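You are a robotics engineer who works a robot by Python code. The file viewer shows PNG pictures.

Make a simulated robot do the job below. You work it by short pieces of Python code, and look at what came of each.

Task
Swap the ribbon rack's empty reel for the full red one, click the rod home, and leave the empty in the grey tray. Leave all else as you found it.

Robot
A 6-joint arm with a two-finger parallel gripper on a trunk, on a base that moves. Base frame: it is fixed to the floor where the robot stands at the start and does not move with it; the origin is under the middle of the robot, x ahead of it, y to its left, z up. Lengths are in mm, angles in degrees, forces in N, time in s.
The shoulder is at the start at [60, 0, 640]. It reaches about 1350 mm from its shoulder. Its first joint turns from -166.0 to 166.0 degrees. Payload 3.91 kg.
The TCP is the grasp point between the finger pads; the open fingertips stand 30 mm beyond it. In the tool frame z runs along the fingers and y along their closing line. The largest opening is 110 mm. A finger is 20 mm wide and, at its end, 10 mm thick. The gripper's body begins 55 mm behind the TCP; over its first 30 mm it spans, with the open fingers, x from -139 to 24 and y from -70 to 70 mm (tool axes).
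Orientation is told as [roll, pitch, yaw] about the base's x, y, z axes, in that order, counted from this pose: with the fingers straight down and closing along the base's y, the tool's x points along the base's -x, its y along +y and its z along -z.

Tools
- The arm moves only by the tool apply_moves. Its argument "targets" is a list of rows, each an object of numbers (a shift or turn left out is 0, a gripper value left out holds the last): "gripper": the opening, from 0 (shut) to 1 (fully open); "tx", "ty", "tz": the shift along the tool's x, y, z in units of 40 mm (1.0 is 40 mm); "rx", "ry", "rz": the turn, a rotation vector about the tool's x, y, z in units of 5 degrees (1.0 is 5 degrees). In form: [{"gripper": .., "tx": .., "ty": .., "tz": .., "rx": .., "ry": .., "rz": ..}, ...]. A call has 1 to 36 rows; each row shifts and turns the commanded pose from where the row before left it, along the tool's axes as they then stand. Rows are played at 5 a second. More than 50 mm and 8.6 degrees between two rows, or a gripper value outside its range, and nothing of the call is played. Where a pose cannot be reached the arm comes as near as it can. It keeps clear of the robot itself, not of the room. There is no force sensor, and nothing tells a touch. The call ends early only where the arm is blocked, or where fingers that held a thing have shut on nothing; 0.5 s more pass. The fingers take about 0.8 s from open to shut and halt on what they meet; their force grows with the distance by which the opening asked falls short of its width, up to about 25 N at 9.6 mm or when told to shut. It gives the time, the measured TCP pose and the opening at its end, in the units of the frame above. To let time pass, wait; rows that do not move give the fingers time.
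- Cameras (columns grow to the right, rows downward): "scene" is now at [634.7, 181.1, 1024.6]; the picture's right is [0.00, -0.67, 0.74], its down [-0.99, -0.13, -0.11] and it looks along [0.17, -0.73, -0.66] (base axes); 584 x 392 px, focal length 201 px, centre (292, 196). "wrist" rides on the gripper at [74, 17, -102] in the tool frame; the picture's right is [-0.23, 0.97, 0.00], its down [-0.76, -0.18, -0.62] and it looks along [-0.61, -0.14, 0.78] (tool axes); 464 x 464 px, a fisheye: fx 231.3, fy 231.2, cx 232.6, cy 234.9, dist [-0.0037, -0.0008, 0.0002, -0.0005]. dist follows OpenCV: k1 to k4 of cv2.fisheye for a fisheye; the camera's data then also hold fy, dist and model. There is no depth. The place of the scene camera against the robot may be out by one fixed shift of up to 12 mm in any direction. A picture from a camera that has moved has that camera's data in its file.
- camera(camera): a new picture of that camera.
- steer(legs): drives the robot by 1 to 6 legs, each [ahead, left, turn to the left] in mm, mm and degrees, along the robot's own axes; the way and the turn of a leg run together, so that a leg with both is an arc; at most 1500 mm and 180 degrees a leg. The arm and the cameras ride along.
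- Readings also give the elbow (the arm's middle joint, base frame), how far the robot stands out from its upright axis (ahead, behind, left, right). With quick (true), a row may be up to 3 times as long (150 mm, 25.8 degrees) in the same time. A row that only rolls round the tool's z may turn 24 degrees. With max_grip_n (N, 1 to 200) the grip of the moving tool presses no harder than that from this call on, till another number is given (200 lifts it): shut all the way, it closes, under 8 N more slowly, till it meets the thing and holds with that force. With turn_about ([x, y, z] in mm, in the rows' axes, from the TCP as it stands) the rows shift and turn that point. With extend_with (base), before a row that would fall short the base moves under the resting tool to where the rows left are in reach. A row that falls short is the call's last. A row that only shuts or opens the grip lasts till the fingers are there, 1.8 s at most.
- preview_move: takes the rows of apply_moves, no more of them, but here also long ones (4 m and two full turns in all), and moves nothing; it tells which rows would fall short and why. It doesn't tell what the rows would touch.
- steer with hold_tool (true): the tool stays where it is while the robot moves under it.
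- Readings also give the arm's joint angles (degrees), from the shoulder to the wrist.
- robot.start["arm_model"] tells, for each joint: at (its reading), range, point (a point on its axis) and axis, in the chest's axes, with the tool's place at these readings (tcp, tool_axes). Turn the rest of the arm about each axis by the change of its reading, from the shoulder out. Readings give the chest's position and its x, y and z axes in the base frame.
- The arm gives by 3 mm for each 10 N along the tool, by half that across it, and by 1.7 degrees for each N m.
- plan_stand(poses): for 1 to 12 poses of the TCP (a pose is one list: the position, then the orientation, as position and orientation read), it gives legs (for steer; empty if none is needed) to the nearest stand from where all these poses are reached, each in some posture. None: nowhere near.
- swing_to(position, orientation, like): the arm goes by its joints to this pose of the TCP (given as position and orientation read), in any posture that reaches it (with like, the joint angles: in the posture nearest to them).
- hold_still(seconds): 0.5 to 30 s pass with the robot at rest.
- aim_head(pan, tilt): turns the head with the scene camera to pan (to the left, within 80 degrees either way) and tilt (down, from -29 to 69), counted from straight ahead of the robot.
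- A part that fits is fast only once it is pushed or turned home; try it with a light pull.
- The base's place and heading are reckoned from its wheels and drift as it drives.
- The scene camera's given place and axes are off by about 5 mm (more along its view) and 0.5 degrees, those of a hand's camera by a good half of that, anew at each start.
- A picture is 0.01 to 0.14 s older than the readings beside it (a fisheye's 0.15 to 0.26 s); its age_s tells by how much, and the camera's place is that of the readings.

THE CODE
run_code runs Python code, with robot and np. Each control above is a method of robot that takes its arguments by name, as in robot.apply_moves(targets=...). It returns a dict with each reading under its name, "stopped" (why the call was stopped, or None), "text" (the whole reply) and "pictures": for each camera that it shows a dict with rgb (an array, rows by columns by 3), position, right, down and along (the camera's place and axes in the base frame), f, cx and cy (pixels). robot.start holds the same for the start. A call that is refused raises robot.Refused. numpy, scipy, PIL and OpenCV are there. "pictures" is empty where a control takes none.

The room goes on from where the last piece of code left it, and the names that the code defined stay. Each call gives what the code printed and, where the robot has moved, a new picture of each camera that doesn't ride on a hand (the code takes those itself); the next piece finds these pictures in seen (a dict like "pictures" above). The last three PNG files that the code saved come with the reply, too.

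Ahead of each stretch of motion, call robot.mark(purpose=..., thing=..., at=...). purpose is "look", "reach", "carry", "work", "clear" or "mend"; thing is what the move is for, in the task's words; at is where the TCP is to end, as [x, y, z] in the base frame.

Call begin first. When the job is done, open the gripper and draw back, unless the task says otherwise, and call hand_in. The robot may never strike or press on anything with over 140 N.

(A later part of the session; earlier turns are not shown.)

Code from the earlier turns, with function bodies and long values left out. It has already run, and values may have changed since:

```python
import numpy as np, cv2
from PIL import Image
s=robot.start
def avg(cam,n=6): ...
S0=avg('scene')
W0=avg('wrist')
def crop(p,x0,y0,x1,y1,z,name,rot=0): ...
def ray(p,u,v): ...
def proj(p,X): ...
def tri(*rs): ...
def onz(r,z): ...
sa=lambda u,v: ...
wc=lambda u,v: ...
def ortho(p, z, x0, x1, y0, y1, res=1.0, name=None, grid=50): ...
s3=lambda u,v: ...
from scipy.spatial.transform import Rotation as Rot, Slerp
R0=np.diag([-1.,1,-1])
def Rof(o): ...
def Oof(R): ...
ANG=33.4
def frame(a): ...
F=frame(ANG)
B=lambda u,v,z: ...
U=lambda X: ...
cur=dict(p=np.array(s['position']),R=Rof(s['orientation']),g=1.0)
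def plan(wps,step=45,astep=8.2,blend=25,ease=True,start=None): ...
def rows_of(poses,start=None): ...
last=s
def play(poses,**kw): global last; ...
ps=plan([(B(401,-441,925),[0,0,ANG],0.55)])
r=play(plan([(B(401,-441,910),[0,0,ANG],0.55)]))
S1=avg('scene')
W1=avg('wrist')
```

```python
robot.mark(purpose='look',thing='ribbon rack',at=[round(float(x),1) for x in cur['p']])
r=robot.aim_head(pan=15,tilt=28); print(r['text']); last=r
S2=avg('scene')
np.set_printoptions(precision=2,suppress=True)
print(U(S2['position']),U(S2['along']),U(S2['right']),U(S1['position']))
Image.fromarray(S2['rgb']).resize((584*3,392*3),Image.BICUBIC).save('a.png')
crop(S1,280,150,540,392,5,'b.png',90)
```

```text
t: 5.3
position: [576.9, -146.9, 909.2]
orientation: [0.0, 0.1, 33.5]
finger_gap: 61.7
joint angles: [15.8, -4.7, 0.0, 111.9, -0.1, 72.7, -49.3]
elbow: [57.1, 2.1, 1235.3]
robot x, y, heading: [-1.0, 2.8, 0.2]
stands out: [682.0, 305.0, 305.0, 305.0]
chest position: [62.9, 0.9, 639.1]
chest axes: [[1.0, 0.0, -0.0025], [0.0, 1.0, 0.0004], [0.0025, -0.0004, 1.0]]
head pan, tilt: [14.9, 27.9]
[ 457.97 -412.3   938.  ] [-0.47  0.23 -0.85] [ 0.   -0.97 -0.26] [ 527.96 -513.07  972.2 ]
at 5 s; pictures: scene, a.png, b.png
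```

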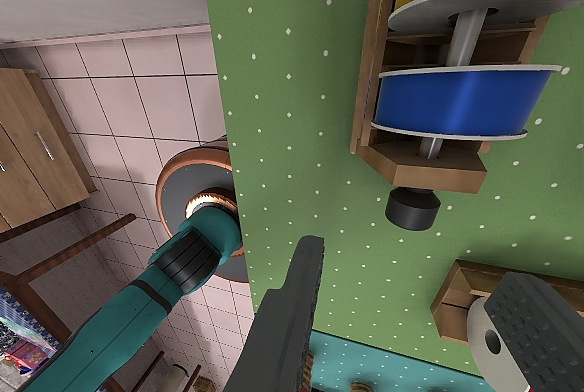

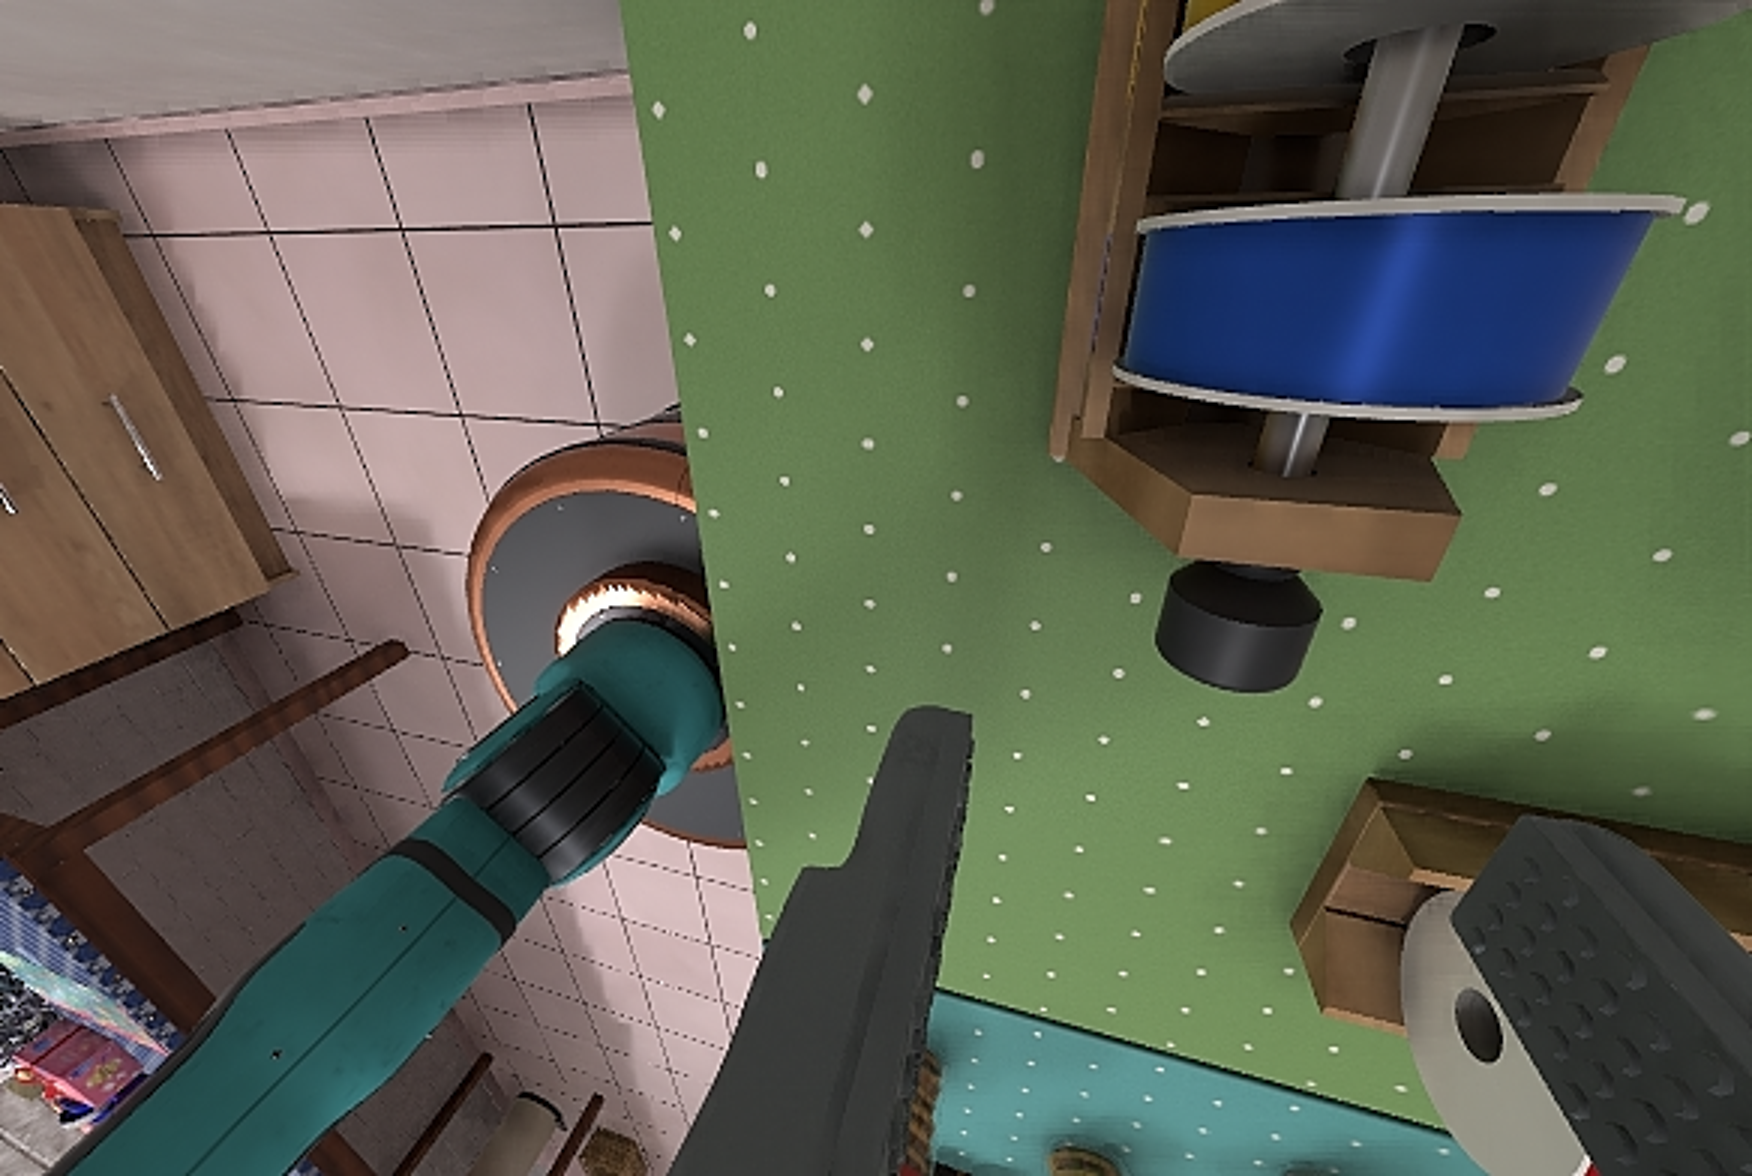

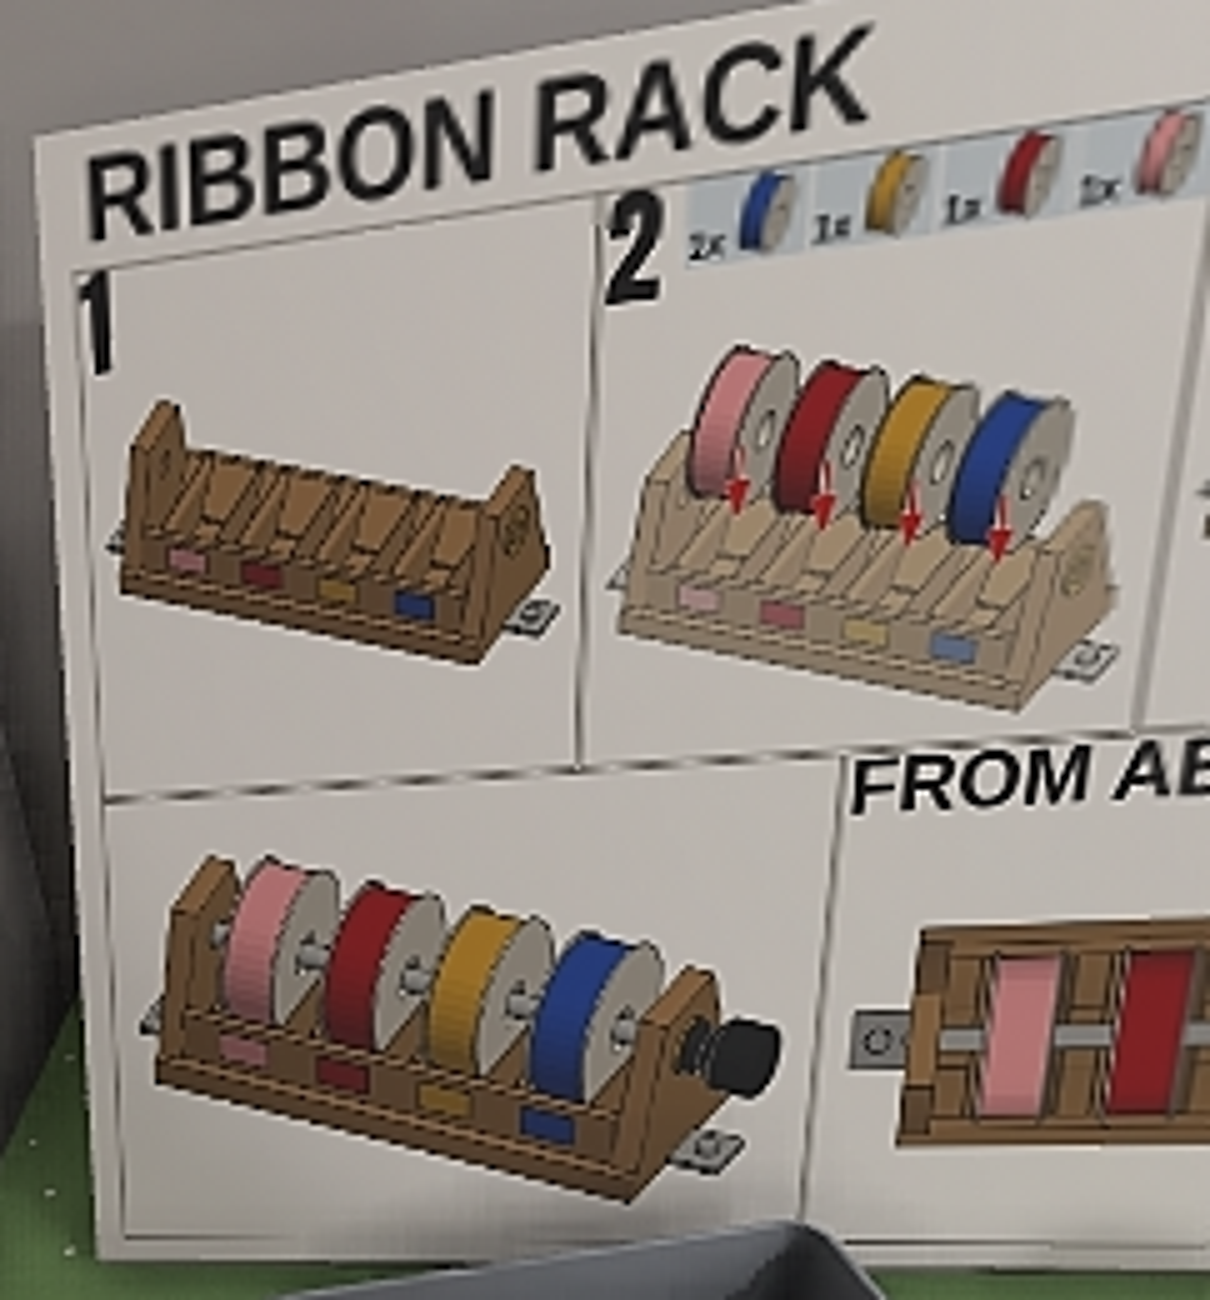

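```python
from scipy import ndimage as ndi
def dots(p):
    im=p['rgb'].astype(float)
    bg=np.stack([ndi.median_filter(im[...,k],size=15) for k in range(3)],-1)
    green=(bg[...,1]>bg[...,0]*1.08)&(bg[...,1]>bg[...,2]*1.3)
    d=(im[...,2]-bg[...,2])/(bg[...,2]+10)
    m=(d>0.3)&green
    lab,n=ndi.label(m); out=[]
    for i,sl in enumerate(ndi.find_objects(lab)):
        mm=lab==i+1; a=mm.sum()
        if a<2 or a>80: continue
        ring=ndi.binary_dilation(mm,iterations=4)&~ndi.binary_dilation(mm,iterations=2)
        rr=im[ring]
        if not ((rr[:,1]>rr[:,0]*1.05)&(rr[:,1]>rr[:,2]*1.25)).all(): continue
        m2=ndi.binary_dilation(mm); w=np.clip(d-0.1,0,None)*m2
        y,x=ndi.center_of_mass(w)
        if x<3 or y<3 or x>im.shape[1]-4 or y>im.shape[0]-4: continue
        out.append((x,y))
    return np.array(out)
views={'S0':S0,'S1':S1,'S2':S2,'W0':W0,'W1':W1}
D={k:dots(p) for k,p in views.items()}
img=np.full((1200,1200,3),255,np.uint8)
cols={'S0':(255,0,0),'S1':(255,128,0),'S2':(200,0,200),'W0':(0,160,0),'W1':(0,0,255)}
for k,p in views.items():
    print(k,len(D[k]))
    for x,y in D[k]:
        q=U(onz(ray(p,x,y),762)); cv2.circle(img,(int((q[0]-100)*2),int((-250-q[1])*2)),3,cols[k],-1)
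Image.fromarray(img).save('a.png')
crop(W1,170,135,290,275,9,'b.png')
```

```text
S0 104
S1 51
S2 80
W0 21
W1 81
at 5 s; pictures: a.png, b.png
```

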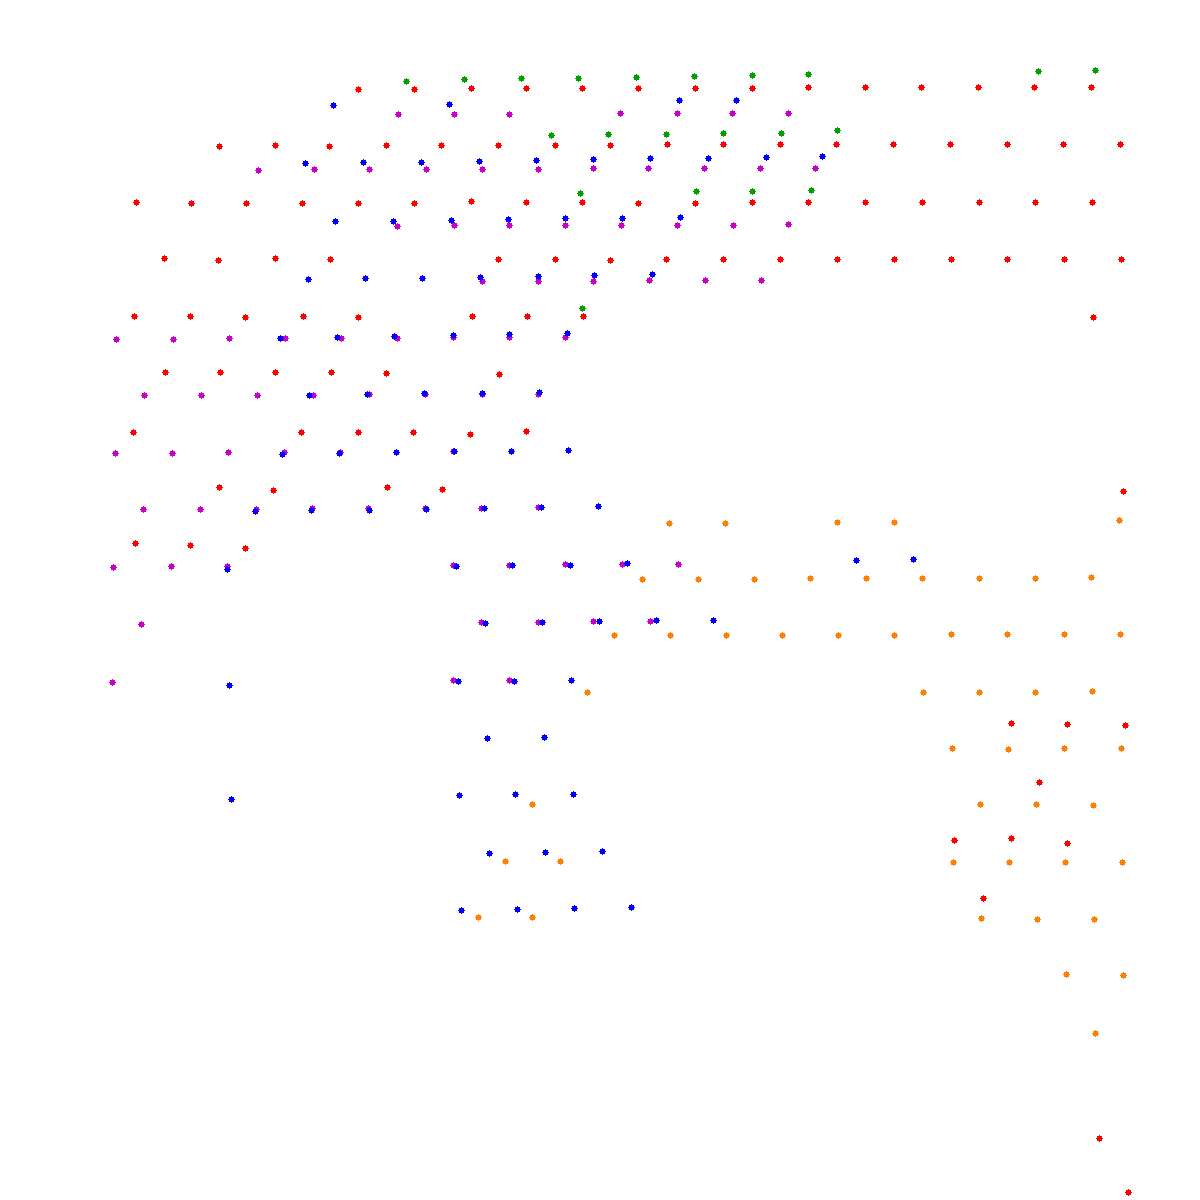

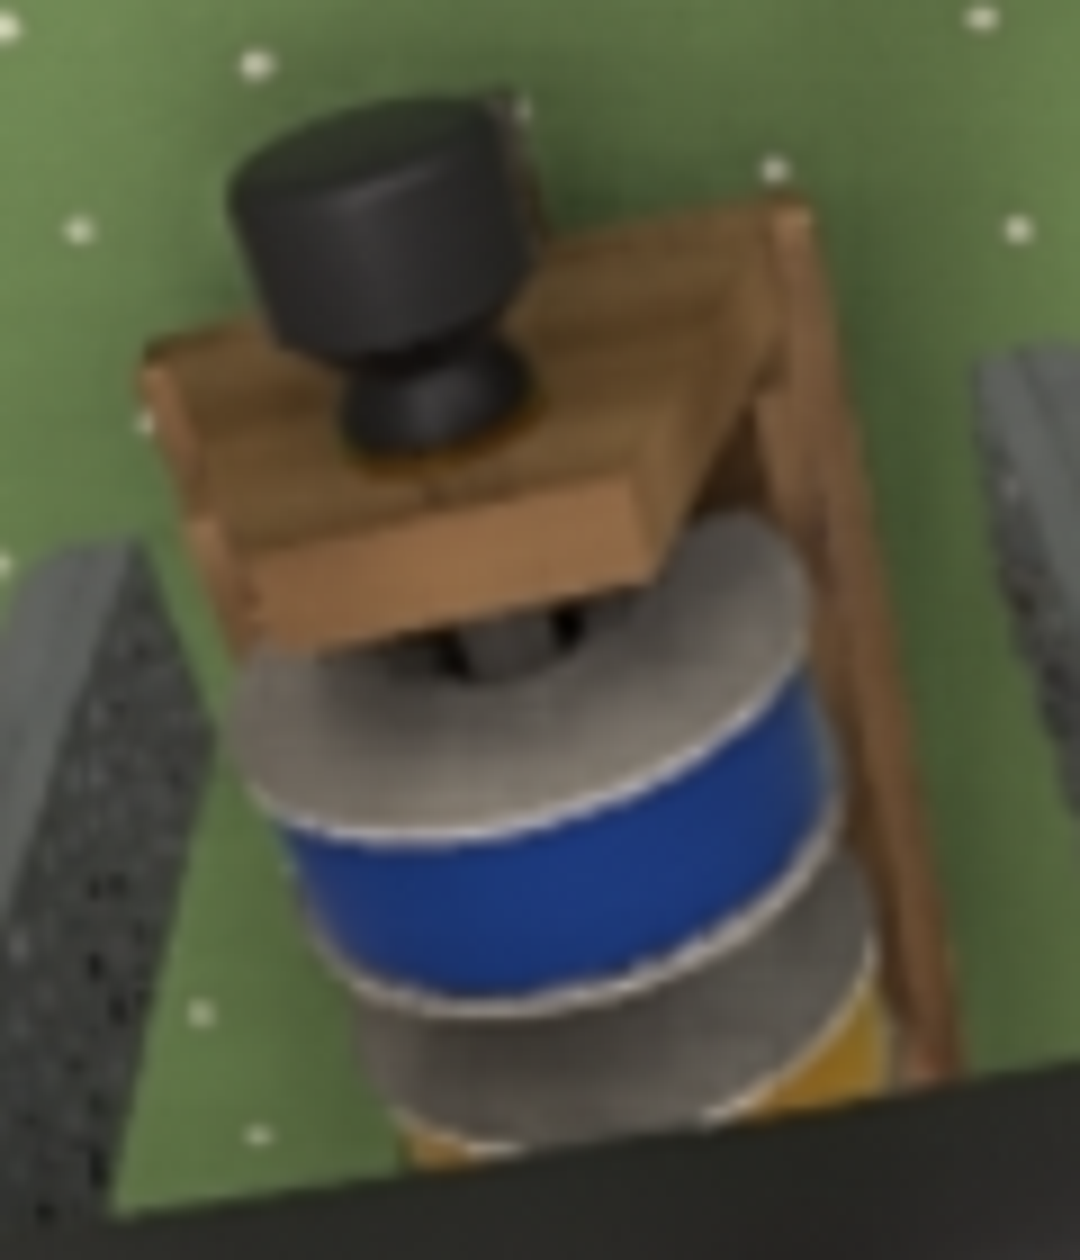

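```python
from scipy.optimize import least_squares
for k in ('S0','W0'): views[k]['tool']=(np.array(s['position']),Rof(s['orientation']))
for k in ('S1','W1','S2'): views[k]['tool']=(np.array(last['position']),Rof(last['orientation']))
stand={'S0':0,'W0':0,'S1':1,'W1':1,'S2':1}
def corr(p,c,dpose=None):
    # c: wrist t(3, cam) r(3), scene t(3, cam) r(3), scene shift(3, tool), scene shift (3, base)
    M=np.array([p['right'],p['down'],p['along']]).T; pos=np.array(p['position'],float)
    if p.get('model')=='fisheye': t,rv=c[0:3],c[3:6]; pos=pos+M@t
    else: t,rv=c[6:9],c[9:12]; pos=pos+M@t+p['tool'][1]@c[12:15]+c[15:18]
    M=M@Rot.from_rotvec(np.radians(rv)).as_matrix()
    if dpose is not None:
        dR=Rot.from_rotvec(np.radians(dpose[3:])).as_matrix(); M=dR@M; pos=p['tool'][0]+dR@(pos-p['tool'][0])+dpose[:3]
    q=dict(p); q.update(position=pos,right=M[:,0],down=M[:,1],along=M[:,2]); return q
def latt(L,ij):
    z,sp,sq,u0,v0,a=L
    q=np.stack([(ij[:,0]+0.5*(ij[:,1]%2))*sp,-ij[:,1]*sq,np.zeros(len(ij))],1)@frame(a).T+np.array([u0,v0,z])
    return q@F.T
def assign(p,pts,L,off=(0,0)):
    z,sp,sq,u0,v0,a=L
    q=np.array([U(onz(ray(p,x,y),z)) for x,y in pts])-np.array([u0+off[0],v0+off[1],z]); q=q@frame(a)
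    j=np.round(-q[:,1]/sq); i=np.round(q[:,0]/sp-0.5*(j%2)); return np.stack([i,j],1)
IJ={}
for k,(sp,u0,v0) in {'S0':(28.2,447.5,-294),'W0':(28.7,447,-288),'S2':(28.0,438.5,-306.5),'W1':(28.7,440,-301),'S1':(28.1,448,-313)}.items():
    sq={'S0':28.8,'W0':29,'S2':28.2,'W1':28.9,'S1':28.3}[k]
    IJ[k]=assign(views[k],D[k],[762,sp,sq,u0,v0,0.1])
def solve(verbose=True):
    ns=max(stand.values())+1
    sig=np.r_[[2,2,3],[.3]*3,[3,3,5],[.5]*3,[5]*3,[5]*3]
    def res(x):
        L=x[:6];c=x[6:24];dp=x[24:].reshape(ns,6);o=[]
        for k in IJ:
            o.append(((proj(corr(views[k],c,dp[stand[k]]),latt(L,IJ[k]))-D[k])/0.3).ravel())
        o.append(c/sig); o.append((dp/np.array([.7,.7,.7,.1,.1,.1])).ravel())
        return np.concatenate(o)
    sol=least_squares(res,np.r_[755,29,29,443,-298,0,np.zeros(18+6*ns)],loss='soft_l1',f_scale=2)
    x=sol.x; sd=np.sqrt(np.diag(np.linalg.inv(sol.jac.T@sol.jac)))
    if verbose:
        print('L',x[:6],sd[:6]); print(x[6:24].reshape(-1,3)); print(sd[6:24].reshape(-1,3)); print(x[24:].reshape(-1,6))
        for k in IJ: print(k,np.sqrt(((proj(corr(views[k],x[6:24],x[24:].reshape(ns,6)[stand[k]]),latt(x[:6],IJ[k]))-D[k])**2).mean()))
    return x[:6],x[6:24],x[24:].reshape(ns,6)
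L,C,DP=solve()
```

```text
L [ 754.39   29.64   29.87  442.59 -298.71    0.77] [2.52 0.11 0.11 2.09 1.53 0.07]
[[-0.89 -0.52 -0.95]
 [-0.17 -0.26 -0.13]
 [ 0.64 -2.17 -4.67]
 [-0.04 -0.18 -0.71]
 [-5.31  1.45  0.01]
 [-2.51 -2.41 -0.01]]
[[1.41 1.95 2.8 ]
 [0.08 0.05 0.05]
 [1.35 2.49 0.58]
 [0.04 0.07 0.02]
 [2.86 1.99 3.76]
 [0.46 0.44 3.76]]
[[-0.1  -0.01 -0.22 -0.04 -0.01 -0.01]
 [ 0.1   0.01  0.22  0.03  0.   -0.01]]
S0 0.1379632446871385
W0 0.1206781718936912
S2 0.162201709796178
W1 0.12722293851147815
S1 0.1715137825155198
at 5 s; pictures: none, as the robot has not moved
```

```python
V={k:corr(views[k],C,DP[stand[k]]) for k in views}
def R_(k,u,v,z=1,x0=0,y0=0): return ray(V[k],x0+u/z-.5,y0+v/z-.5)
sa=lambda u,v: ray(V['S0'],230+(1190-v)/7-.5,110+u/7-.5)
s2=lambda u,v: R_('S2',u,v,3)
w1c=lambda u,v: R_('W1',u,v,9,170,135)
w1=lambda u,v: R_('W1',u,v,2.5)
for n,a,b,c in [('in-front',(1193,493),(655,580),(1003,500)),('in-back',(1461,513),(282,657),(912,440)),('out-back',(1432,581),(245,565),(945,427)),('out-front',(1177,555),(630,477),(1037,483))]:
    X,e=tri(s2(*a),w1c(*b),sa(*c)); print(n,U(X),e)
for n,a,b in [('holdFLtop',(1372,779),(339,253)),('holdFLbot',(1291,924),None),('redhole',(1479,1025),(214,204))]:
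    if b: X,e=tri(s2(*a),w1(*b)); print(n,U(X),e)
def gcrop(p,x0,y0,x1,y1,z,gam=0.7):
    a=(255*(p['rgb'][y0:y1,x0:x1]/255.)**gam).astype(np.uint8)
    return np.array(Image.fromarray(a).resize(((x1-x0)*z,(y1-y0)*z),Image.BICUBIC))
Image.fromarray(np.vstack([np.hstack([gcrop(W1,160,185,210,235,12),gcrop(W1,265,160,315,210,12)]),np.hstack([gcrop(W0,125,190,175,240,12),gcrop(W0,300,155,350,205,12)])])).save('a.png')
Image.fromarray(np.hstack([gcrop(S2,285,225,345,305,12),gcrop(S2,475,255,555,335,12)])).save('b.png')
```

```text
in-front [ 429.46 -439.7   828.9 ] [0.3, 0.2, 0.3]
in-back [ 429.79 -479.24  827.98] [0.4, 0.2, 0.5]
out-back [ 418.18 -479.74  828.04] [0.3, 0.2, 0.3]
out-front [ 417.8  -440.02  829.16] [0.4, 0.7, 0.9]
holdFLtop [ 315.58 -533.67  754.89] [0.1, 0.1]
redhole [ 276.34 -554.41  805.83] [0.0, 0.0]
at 5 s; pictures: a.png, b.png
```

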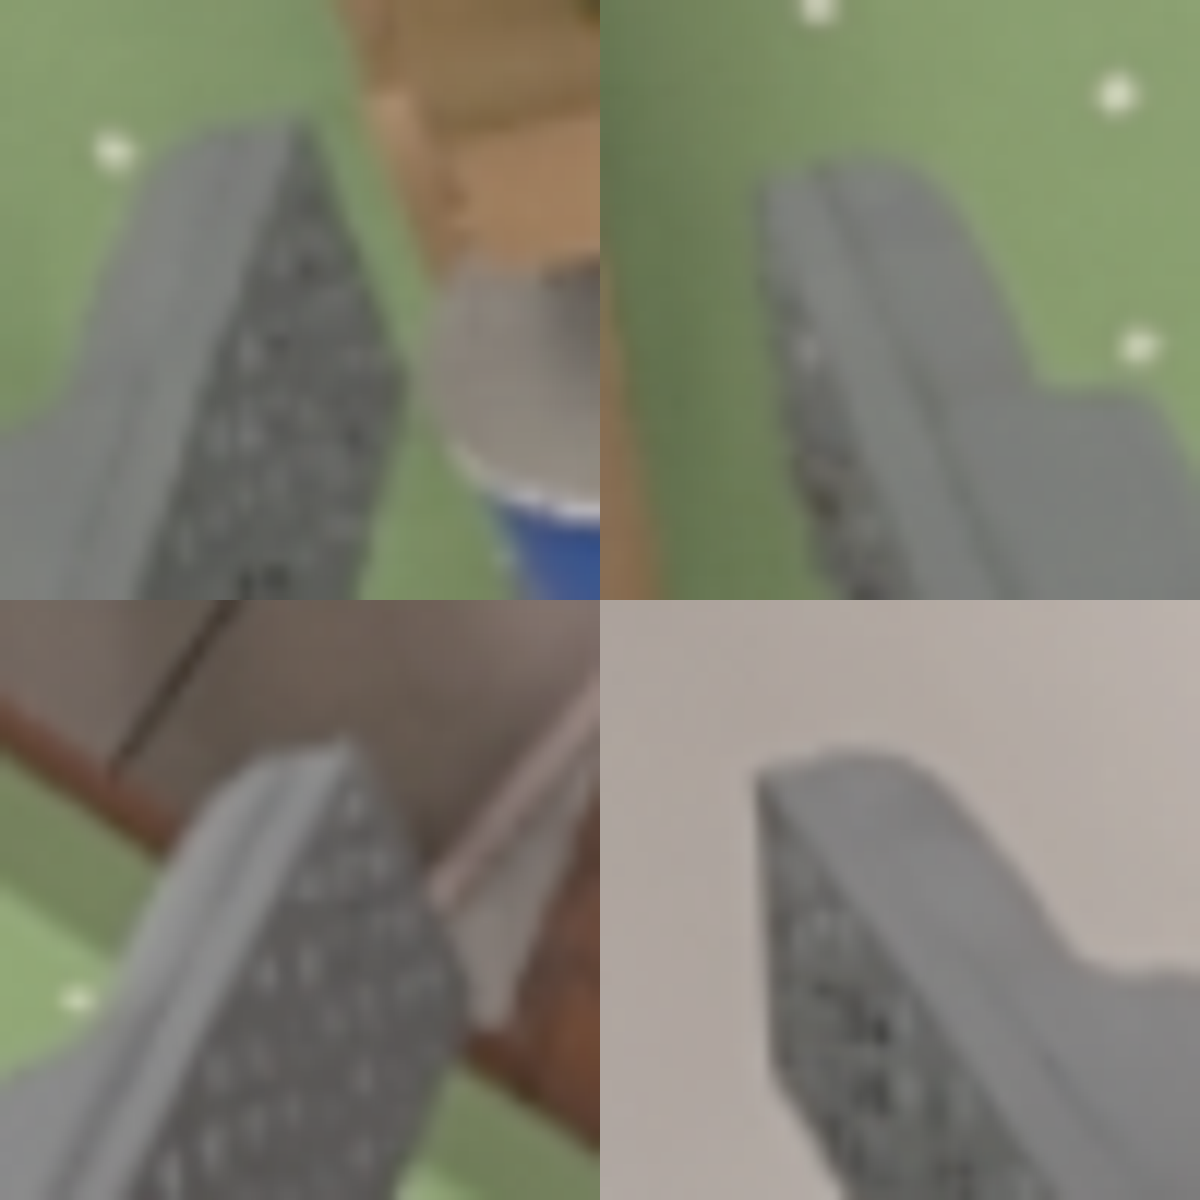

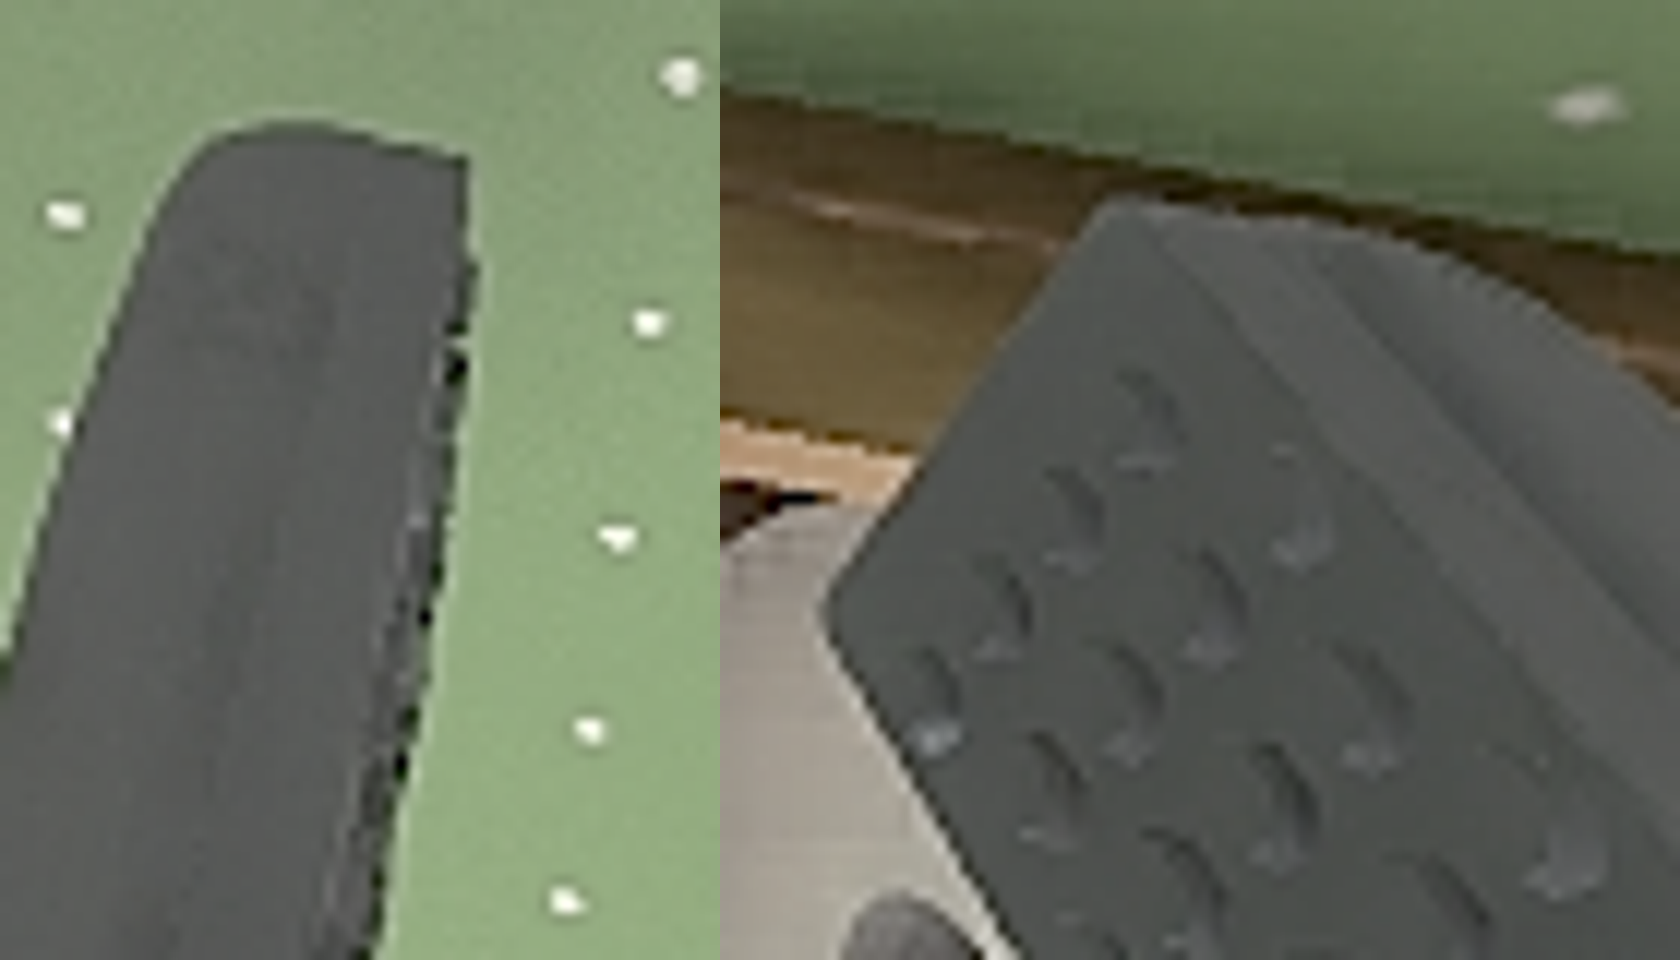

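```python
def px(u,v,z,x0,y0): return (x0+u/z-.5,y0+v/z-.5)
FT=[('W1',61.7,1,-1,px(303,118,12,160,185)),('W1',61.7,-1,-1,px(409,378,12,160,185)),('W1',61.7,1,1,px(157,182,12,265,160)),
    ('W0',110,1,-1,px(352,137,12,125,190)),('W0',110,-1,-1,px(472,385,12,125,190)),('W0',110,1,1,px(155,173,12,300,155)),('W0',110,-1,1,px(172,468,12,300,155)),
    ('S2',61.7,-1,1,px(468,158,12,285,225)),('S2',61.7,-1,-1,px(392,195,12,475,255)),('S2',61.7,1,-1,px(98,615,12,475,255))]
def solve(verbose=True):
    ns=max(stand.values())+1
    sig=np.r_[[2,2,3],[.3]*3,[3,3,5],[.5]*3,[5]*3,[5]*3]
    def fres(x):
        c=x[6:24];dp=x[27:].reshape(ns,6);hx,dy,hz=x[24:27];o=[]
        for k,g,sx,sy,uv in FT:
            p=views[k]; X=p['tool'][0]+p['tool'][1]@np.array([sx*hx,sy*(g/2+dy),hz])
            o.append(proj(corr(p,c),X)[0]-np.array(uv))
        return np.array(o)
    def res(x):
        L=x[:6];c=x[6:24];dp=x[27:].reshape(ns,6);o=[]
        for k in IJ:
            o.append(((proj(corr(views[k],c,dp[stand[k]]),latt(L,IJ[k]))-D[k])/0.4).ravel())
        o.append(c/sig); o.append((dp/np.array([.7,.7,.7,.1,.1,.1])).ravel())
        o.append(fres(x).ravel()/0.5); o.append((x[24:27]-np.array([10,0,30]))/np.array([.5,1,.7]))
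        return np.concatenate(o)
    sol=least_squares(res,np.r_[755,29.6,29.8,443,-298,0.7,np.zeros(18),10,0,30,np.zeros(6*ns)],loss='soft_l1',f_scale=2)
    x=sol.x; sd=np.sqrt(np.diag(np.linalg.inv(sol.jac.T@sol.jac)))
    if verbose:
        print('L',x[:6],sd[:6]); print(x[6:24].reshape(-1,3)); print(sd[6:24].reshape(-1,3)); print(x[24:27]); print(x[27:].reshape(-1,6)); print(fres(x).T)
        for k in IJ: print(k,round(np.sqrt(((proj(corr(views[k],x[6:24],x[27:].reshape(ns,6)[stand[k]]),latt(x[:6],IJ[k]))-D[k])**2).mean()),2),end='; ')
    return x[:6],x[6:24],x[27:].reshape(ns,6)
L,C,DP=solve()
V={k:corr(views[k],C,DP[stand[k]]) for k in views}
print()
for n,a,b,c in [('in-front',(1193,493),(655,580),(1003,500)),('in-back',(1461,513),(282,657),(912,440)),('out-back',(1432,581),(245,565),(945,427)),('out-front',(1177,555),(630,477),(1037,483))]:
    X,e=tri(s2(*a),w1c(*b),sa(*c)); print(n,U(X),e)
for k in ('S1','S2','W1'): print(k,'in tool',views[k]['tool'][1].T@(V[k]['position']-views[k]['tool'][0]))
crop(S1,0,0,130,392,4,'a.png',90)
```

```text
L [ 759.09   29.61   29.84  442.92 -298.79    0.77] [1.   0.07 0.08 0.57 0.55 0.07]
[[-0.11  2.   -4.17]
 [-0.25 -0.33 -0.2 ]
 [ 0.73 -2.32 -4.82]
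 [-0.04 -0.22 -0.7 ]
 [-6.13  1.58 -2.19]
 [-3.06 -2.89  2.18]]
[[0.26 0.55 0.71]
 [0.1  0.06 0.05]
 [1.36 2.51 0.48]
 [0.04 0.07 0.02]
 [2.47 1.58 3.69]
 [0.58 0.55 3.69]]
[ 9.48  0.37 30.32]
[[-0.22  0.08 -0.31 -0.06 -0.01 -0.01]
 [ 0.22 -0.08  0.31  0.05  0.02 -0.01]]
[[ 1.43  1.26  0.29 -0.16 -0.19  0.33  0.33  0.73  0.66 -0.06]
 [ 0.31  0.95  1.08 -1.01 -0.54 -1.58 -1.24  0.12 -0.01 -0.08]]
S0 0.14; W0 0.15; S2 0.16; W1 0.14; S1 0.18; 
in-front [ 429.76 -439.6   833.47] [0.3, 0.4, 0.3]
in-back [ 430.12 -479.07  832.58] [0.5, 0.0, 0.5]
out-back [ 418.51 -479.57  832.64] [0.4, 0.2, 0.3]
out-front [ 418.11 -439.92  833.72] [0.3, 0.9, 1.0]
S1 in tool [-130.52  -69.18  -71.84]
S2 in tool [-63.63  26.92 -36.48]
W1 in tool [  74.58   17.08 -106.59]
at 5 s; pictures: a.png
```

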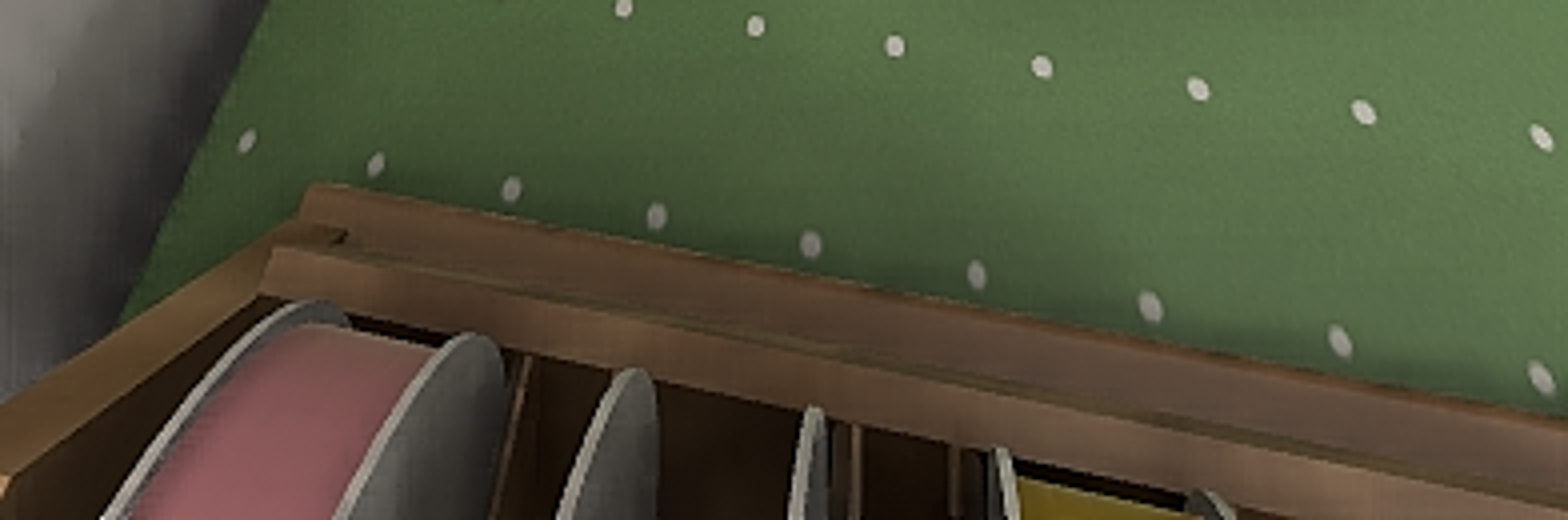

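```python
F_lat=F.copy()
def latt(L,ij):
    z,sp,sq,u0,v0,a=L
    q=np.stack([(ij[:,0]+0.5*(ij[:,1]%2))*sp,-ij[:,1]*sq,np.zeros(len(ij))],1)@frame(a).T+np.array([u0,v0,z])
    return q@F_lat.T
ANG=34.17; F=frame(ANG); ZT=759
s1c=lambda u,v: ray(V['S1'],(520-v)/4-.5,u/4-.5)
def onv(r,v):
    o,d=U(r[0]),U(r[1]); return o+d*(v-o[1])/d[1]
def onu(r,u):
    o,d=U(r[0]),U(r[1]); return o+d*(u-o[0])/d[0]
for n,a,b,c in [('in-front',(1193,493),(655,580),(1003,500)),('in-back',(1461,513),(282,657),(912,440)),('out-back',(1432,581),(245,565),(945,427)),('out-front',(1177,555),(630,477),(1037,483))]:
    X,e=tri(s2(*a),w1c(*b),sa(*c)); print(n,U(X),e)
print('front edge',U(onz(sa(298,1108),ZT)),U(onz(sa(1070,755),ZT)))
print('back edge',U(onz(s1c(315,183),ZT+8)),U(onz(s1c(1000,308),ZT+8)),U(onz(s1c(1560,428),ZT+8)))
print('far plate top',[U(onz(sa(*a),833)) for a in [(135,723),(183,708),(231,813),(180,830)]])
# flange circle fits
def fitcirc(obs,x0,fixR=None):
    def res(x):
        R=fixR or x[3]; o=[]
        t=np.linspace(0,2*np.pi,1440)
        X=np.stack([np.full_like(t,x[0]),x[1]+R*np.cos(t),x[2]+R*np.sin(t)],1)@F.T
        for oo,d in obs: o.append(np.linalg.norm(np.cross(X-oo,d),axis=1).min())
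        return np.r_[o,(x-np.array(x0))*0.01]
    so=least_squares(res,x0,diff_step=1e-4); return so.x,np.abs(so.fun).max()
print('blue near',fitcirc([s2(1115,372),s2(1200,394),s2(1300,406),s2(1400,413),s2(1500,413),s2(1580,402),w1c(255,790),w1c(330,833),w1c(430,840),w1c(550,820),w1c(680,765),w1c(780,680),sa(895,445),sa(940,505),sa(975,600),sa(975,660)],[443,-465,812,35]))
print('blue far',fitcirc([s2(1140,226),s2(1250,212),s2(1400,204),s2(1550,203),s2(1683,205),w1c(350,975),w1c(430,1005),w1c(520,1010),w1c(650,975),w1c(760,905),w1c(830,815),sa(800,467),sa(850,525),sa(885,610),sa(893,680)],[467,-465,812,35]))
```

```text
in-front [ 423.81 -445.34  833.47] [0.3, 0.4, 0.3]
in-back [ 423.64 -484.81  832.58] [0.5, 0.0, 0.5]
out-back [ 412.03 -485.16  832.64] [0.4, 0.2, 0.3]
out-front [ 412.16 -445.5   833.72] [0.3, 0.9, 1.0]
front edge [ 637.26 -422.13  759.  ] [ 411.77 -421.86  759.  ]
back edge [ 638.43 -510.05  767.  ] [ 509.48 -510.58  767.  ] [ 427.2  -509.15  767.  ]
far plate top [array([ 638.05, -485.33,  833.  ]), array([ 626.9 , -484.33,  833.  ]), array([ 626.42, -443.01,  833.  ]), array([ 637.32, -443.94,  833.  ])]
blue near (array([ 441.59, -465.24,  809.36,   35.76]), np.float64(1.2711871542458575))
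blue far (array([ 465.87, -466.1 ,  810.02,   34.74]), np.float64(0.7634161358751428))
at 5 s; pictures: none, as the robot has not moved
```

```python
def circ(u,v,z,R,n=90,ax=0):
    t=np.linspace(0,2*np.pi,n); a=np.radians(ax)
    return np.stack([u-np.sin(a)*R*np.cos(t),v+np.cos(a)*R*np.cos(t),z+R*np.sin(t)],1)
def seg(a,b,n=20): return np.linspace(a,b,n)
def overlay(p,curves,box,z,name=None,gam=0.75):
    x0,y0,x1,y1=box; im=gcrop(p,x0,y0,x1,y1,z,gam).copy()
    for c in curves:
        X=np.asarray(c)@F.T; ok=(X-p['position'])@p['along']>5
        uv=(proj(p,X)+.5-np.array([x0,y0]))*z
        for q in uv[ok]:
            if abs(q).max()<5000: cv2.circle(im,(int(round(q[0])),int(round(q[1]))),1,(0,255,255),-1)
    if name: Image.fromarray(im).save(name)
    return im
VR,ZR=-465.3,811
cs=[circ(u,VR,ZR,15) for u in (381,396)]+[circ(u,VR,ZR,5,30) for u in (424,490)]+[circ(412,VR,ZR,9,40)]
for uc in (453.5,501.5,549.5,597.5):
    cs+=[circ(uc-12,VR,810,35),circ(uc+12,VR,810,35)]
overlay(V['S2'],cs,(340,0,584,250),5,'a.png'); overlay(V['W1'],cs,(170,135,290,275),9,'b.png'); overlay(V['S0'],cs,(235,120,350,280),8,'c.png');
```

```text
at 5 s; pictures: a.png, b.png, c.png
```

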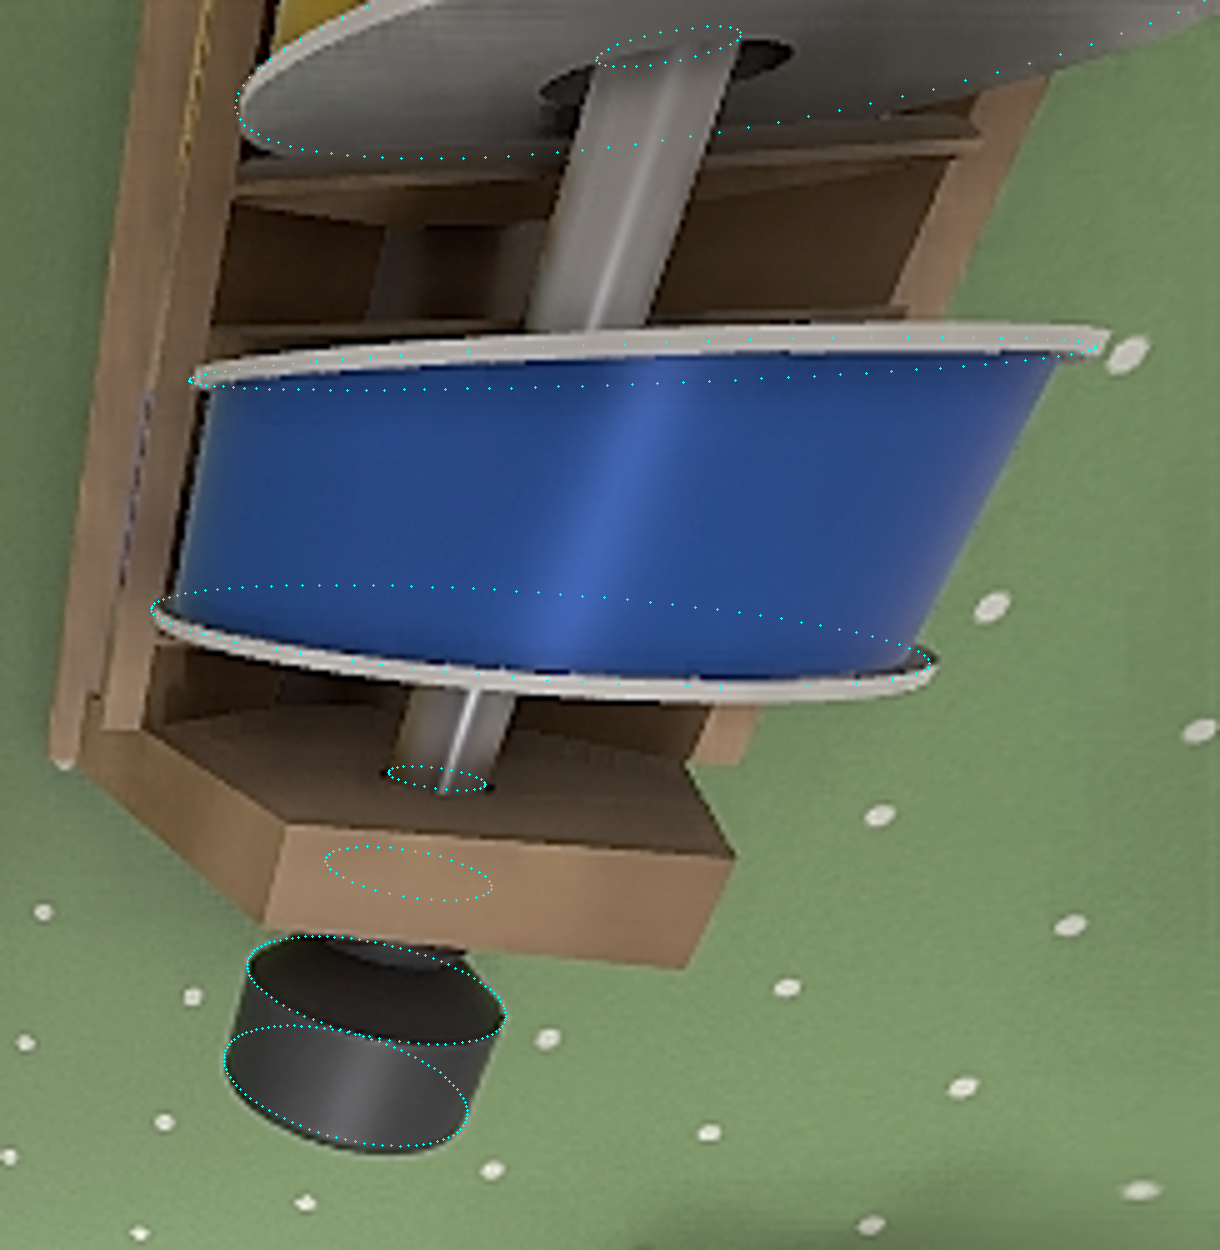

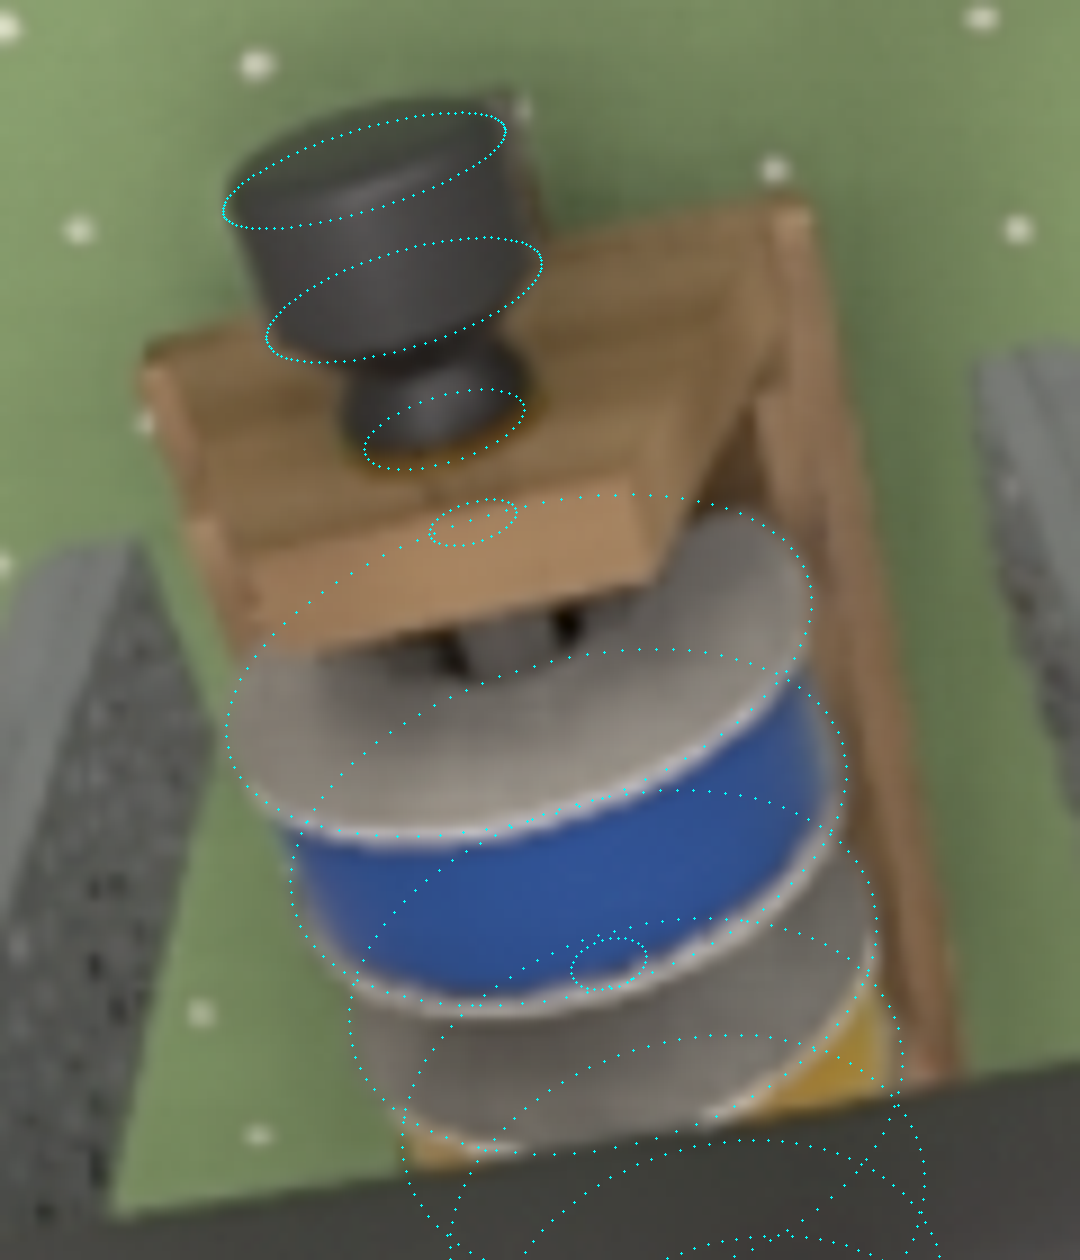

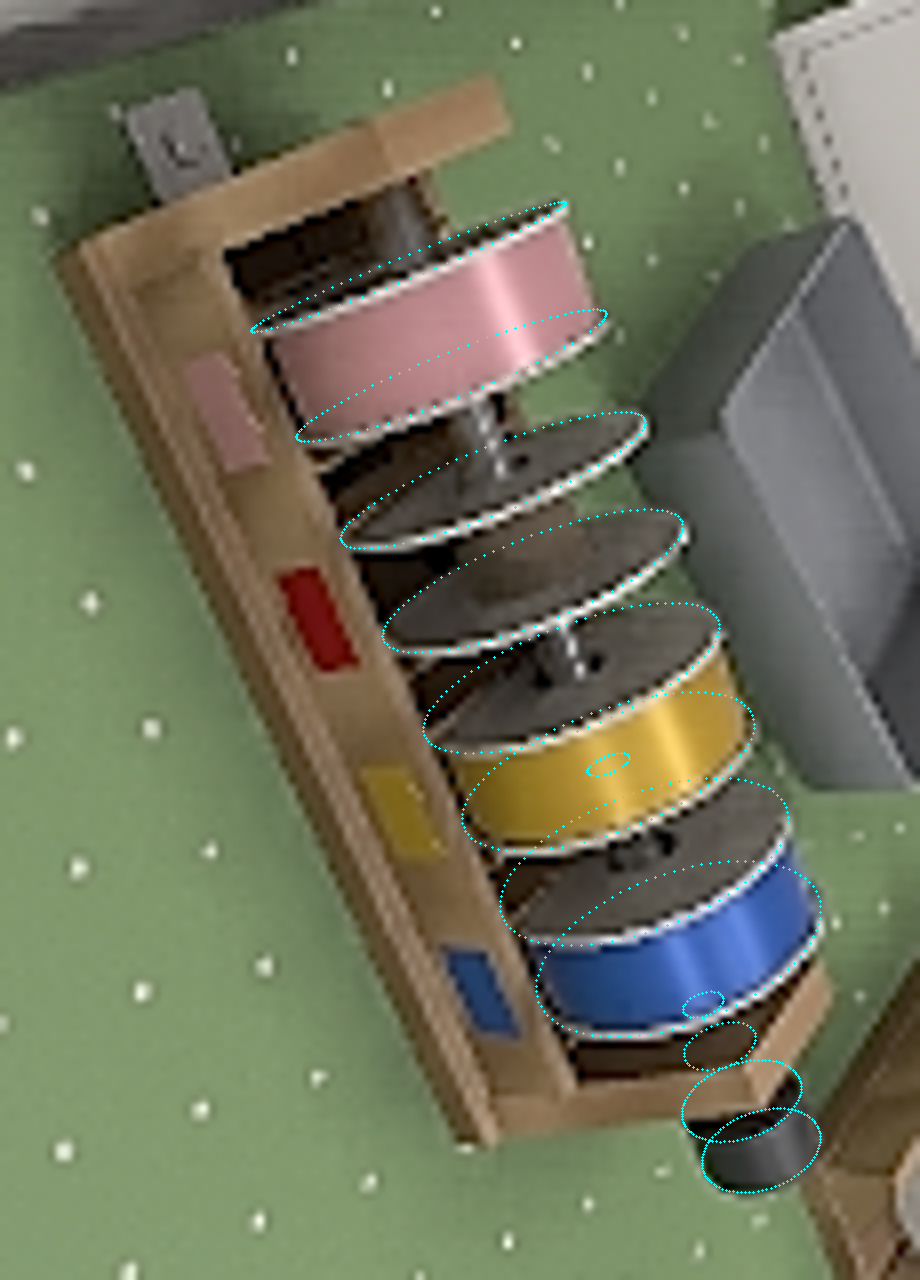

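```python
def mark(purpose,thing,X): robot.mark(purpose=purpose,thing=thing,at=[round(float(x),1) for x in X])
def shot(n=3):
    out=[]
    for cam in ('scene','wrist'):
        p=avg(cam,n); p['tool']=(np.array(last['position']),Rof(last['orientation'])); q=corr(p,C); q['raw']=p; out.append(q)
    return out
cur.update(p=np.array(last['position']))
KN=[0,0,ANG]
mark('reach','rod knob',B(388,VR,830))
ps=plan([(B(388,VR,868),KN,0.48),(B(388,VR,830),KN,0.42)],step=25,blend=20)
play(ps)
S3,W3=shot()
cs=[circ(u,VR,ZR,15) for u in (379,396)]
overlay(S3,cs,(0,0,584,392),2,'a.png'); overlay(W3,cs,(130,110,330,300),5,'b.png');
```

```text
rows 5 stopped None t 6.8 | cmd [ 388.  -465.3  830. ] [ 0.    0.   34.17] | meas [ 387.2 -463.   830.4] [0.2, -0.3, 34.3] gap 47.8
at 7 s; pictures: scene, a.png, b.png
```

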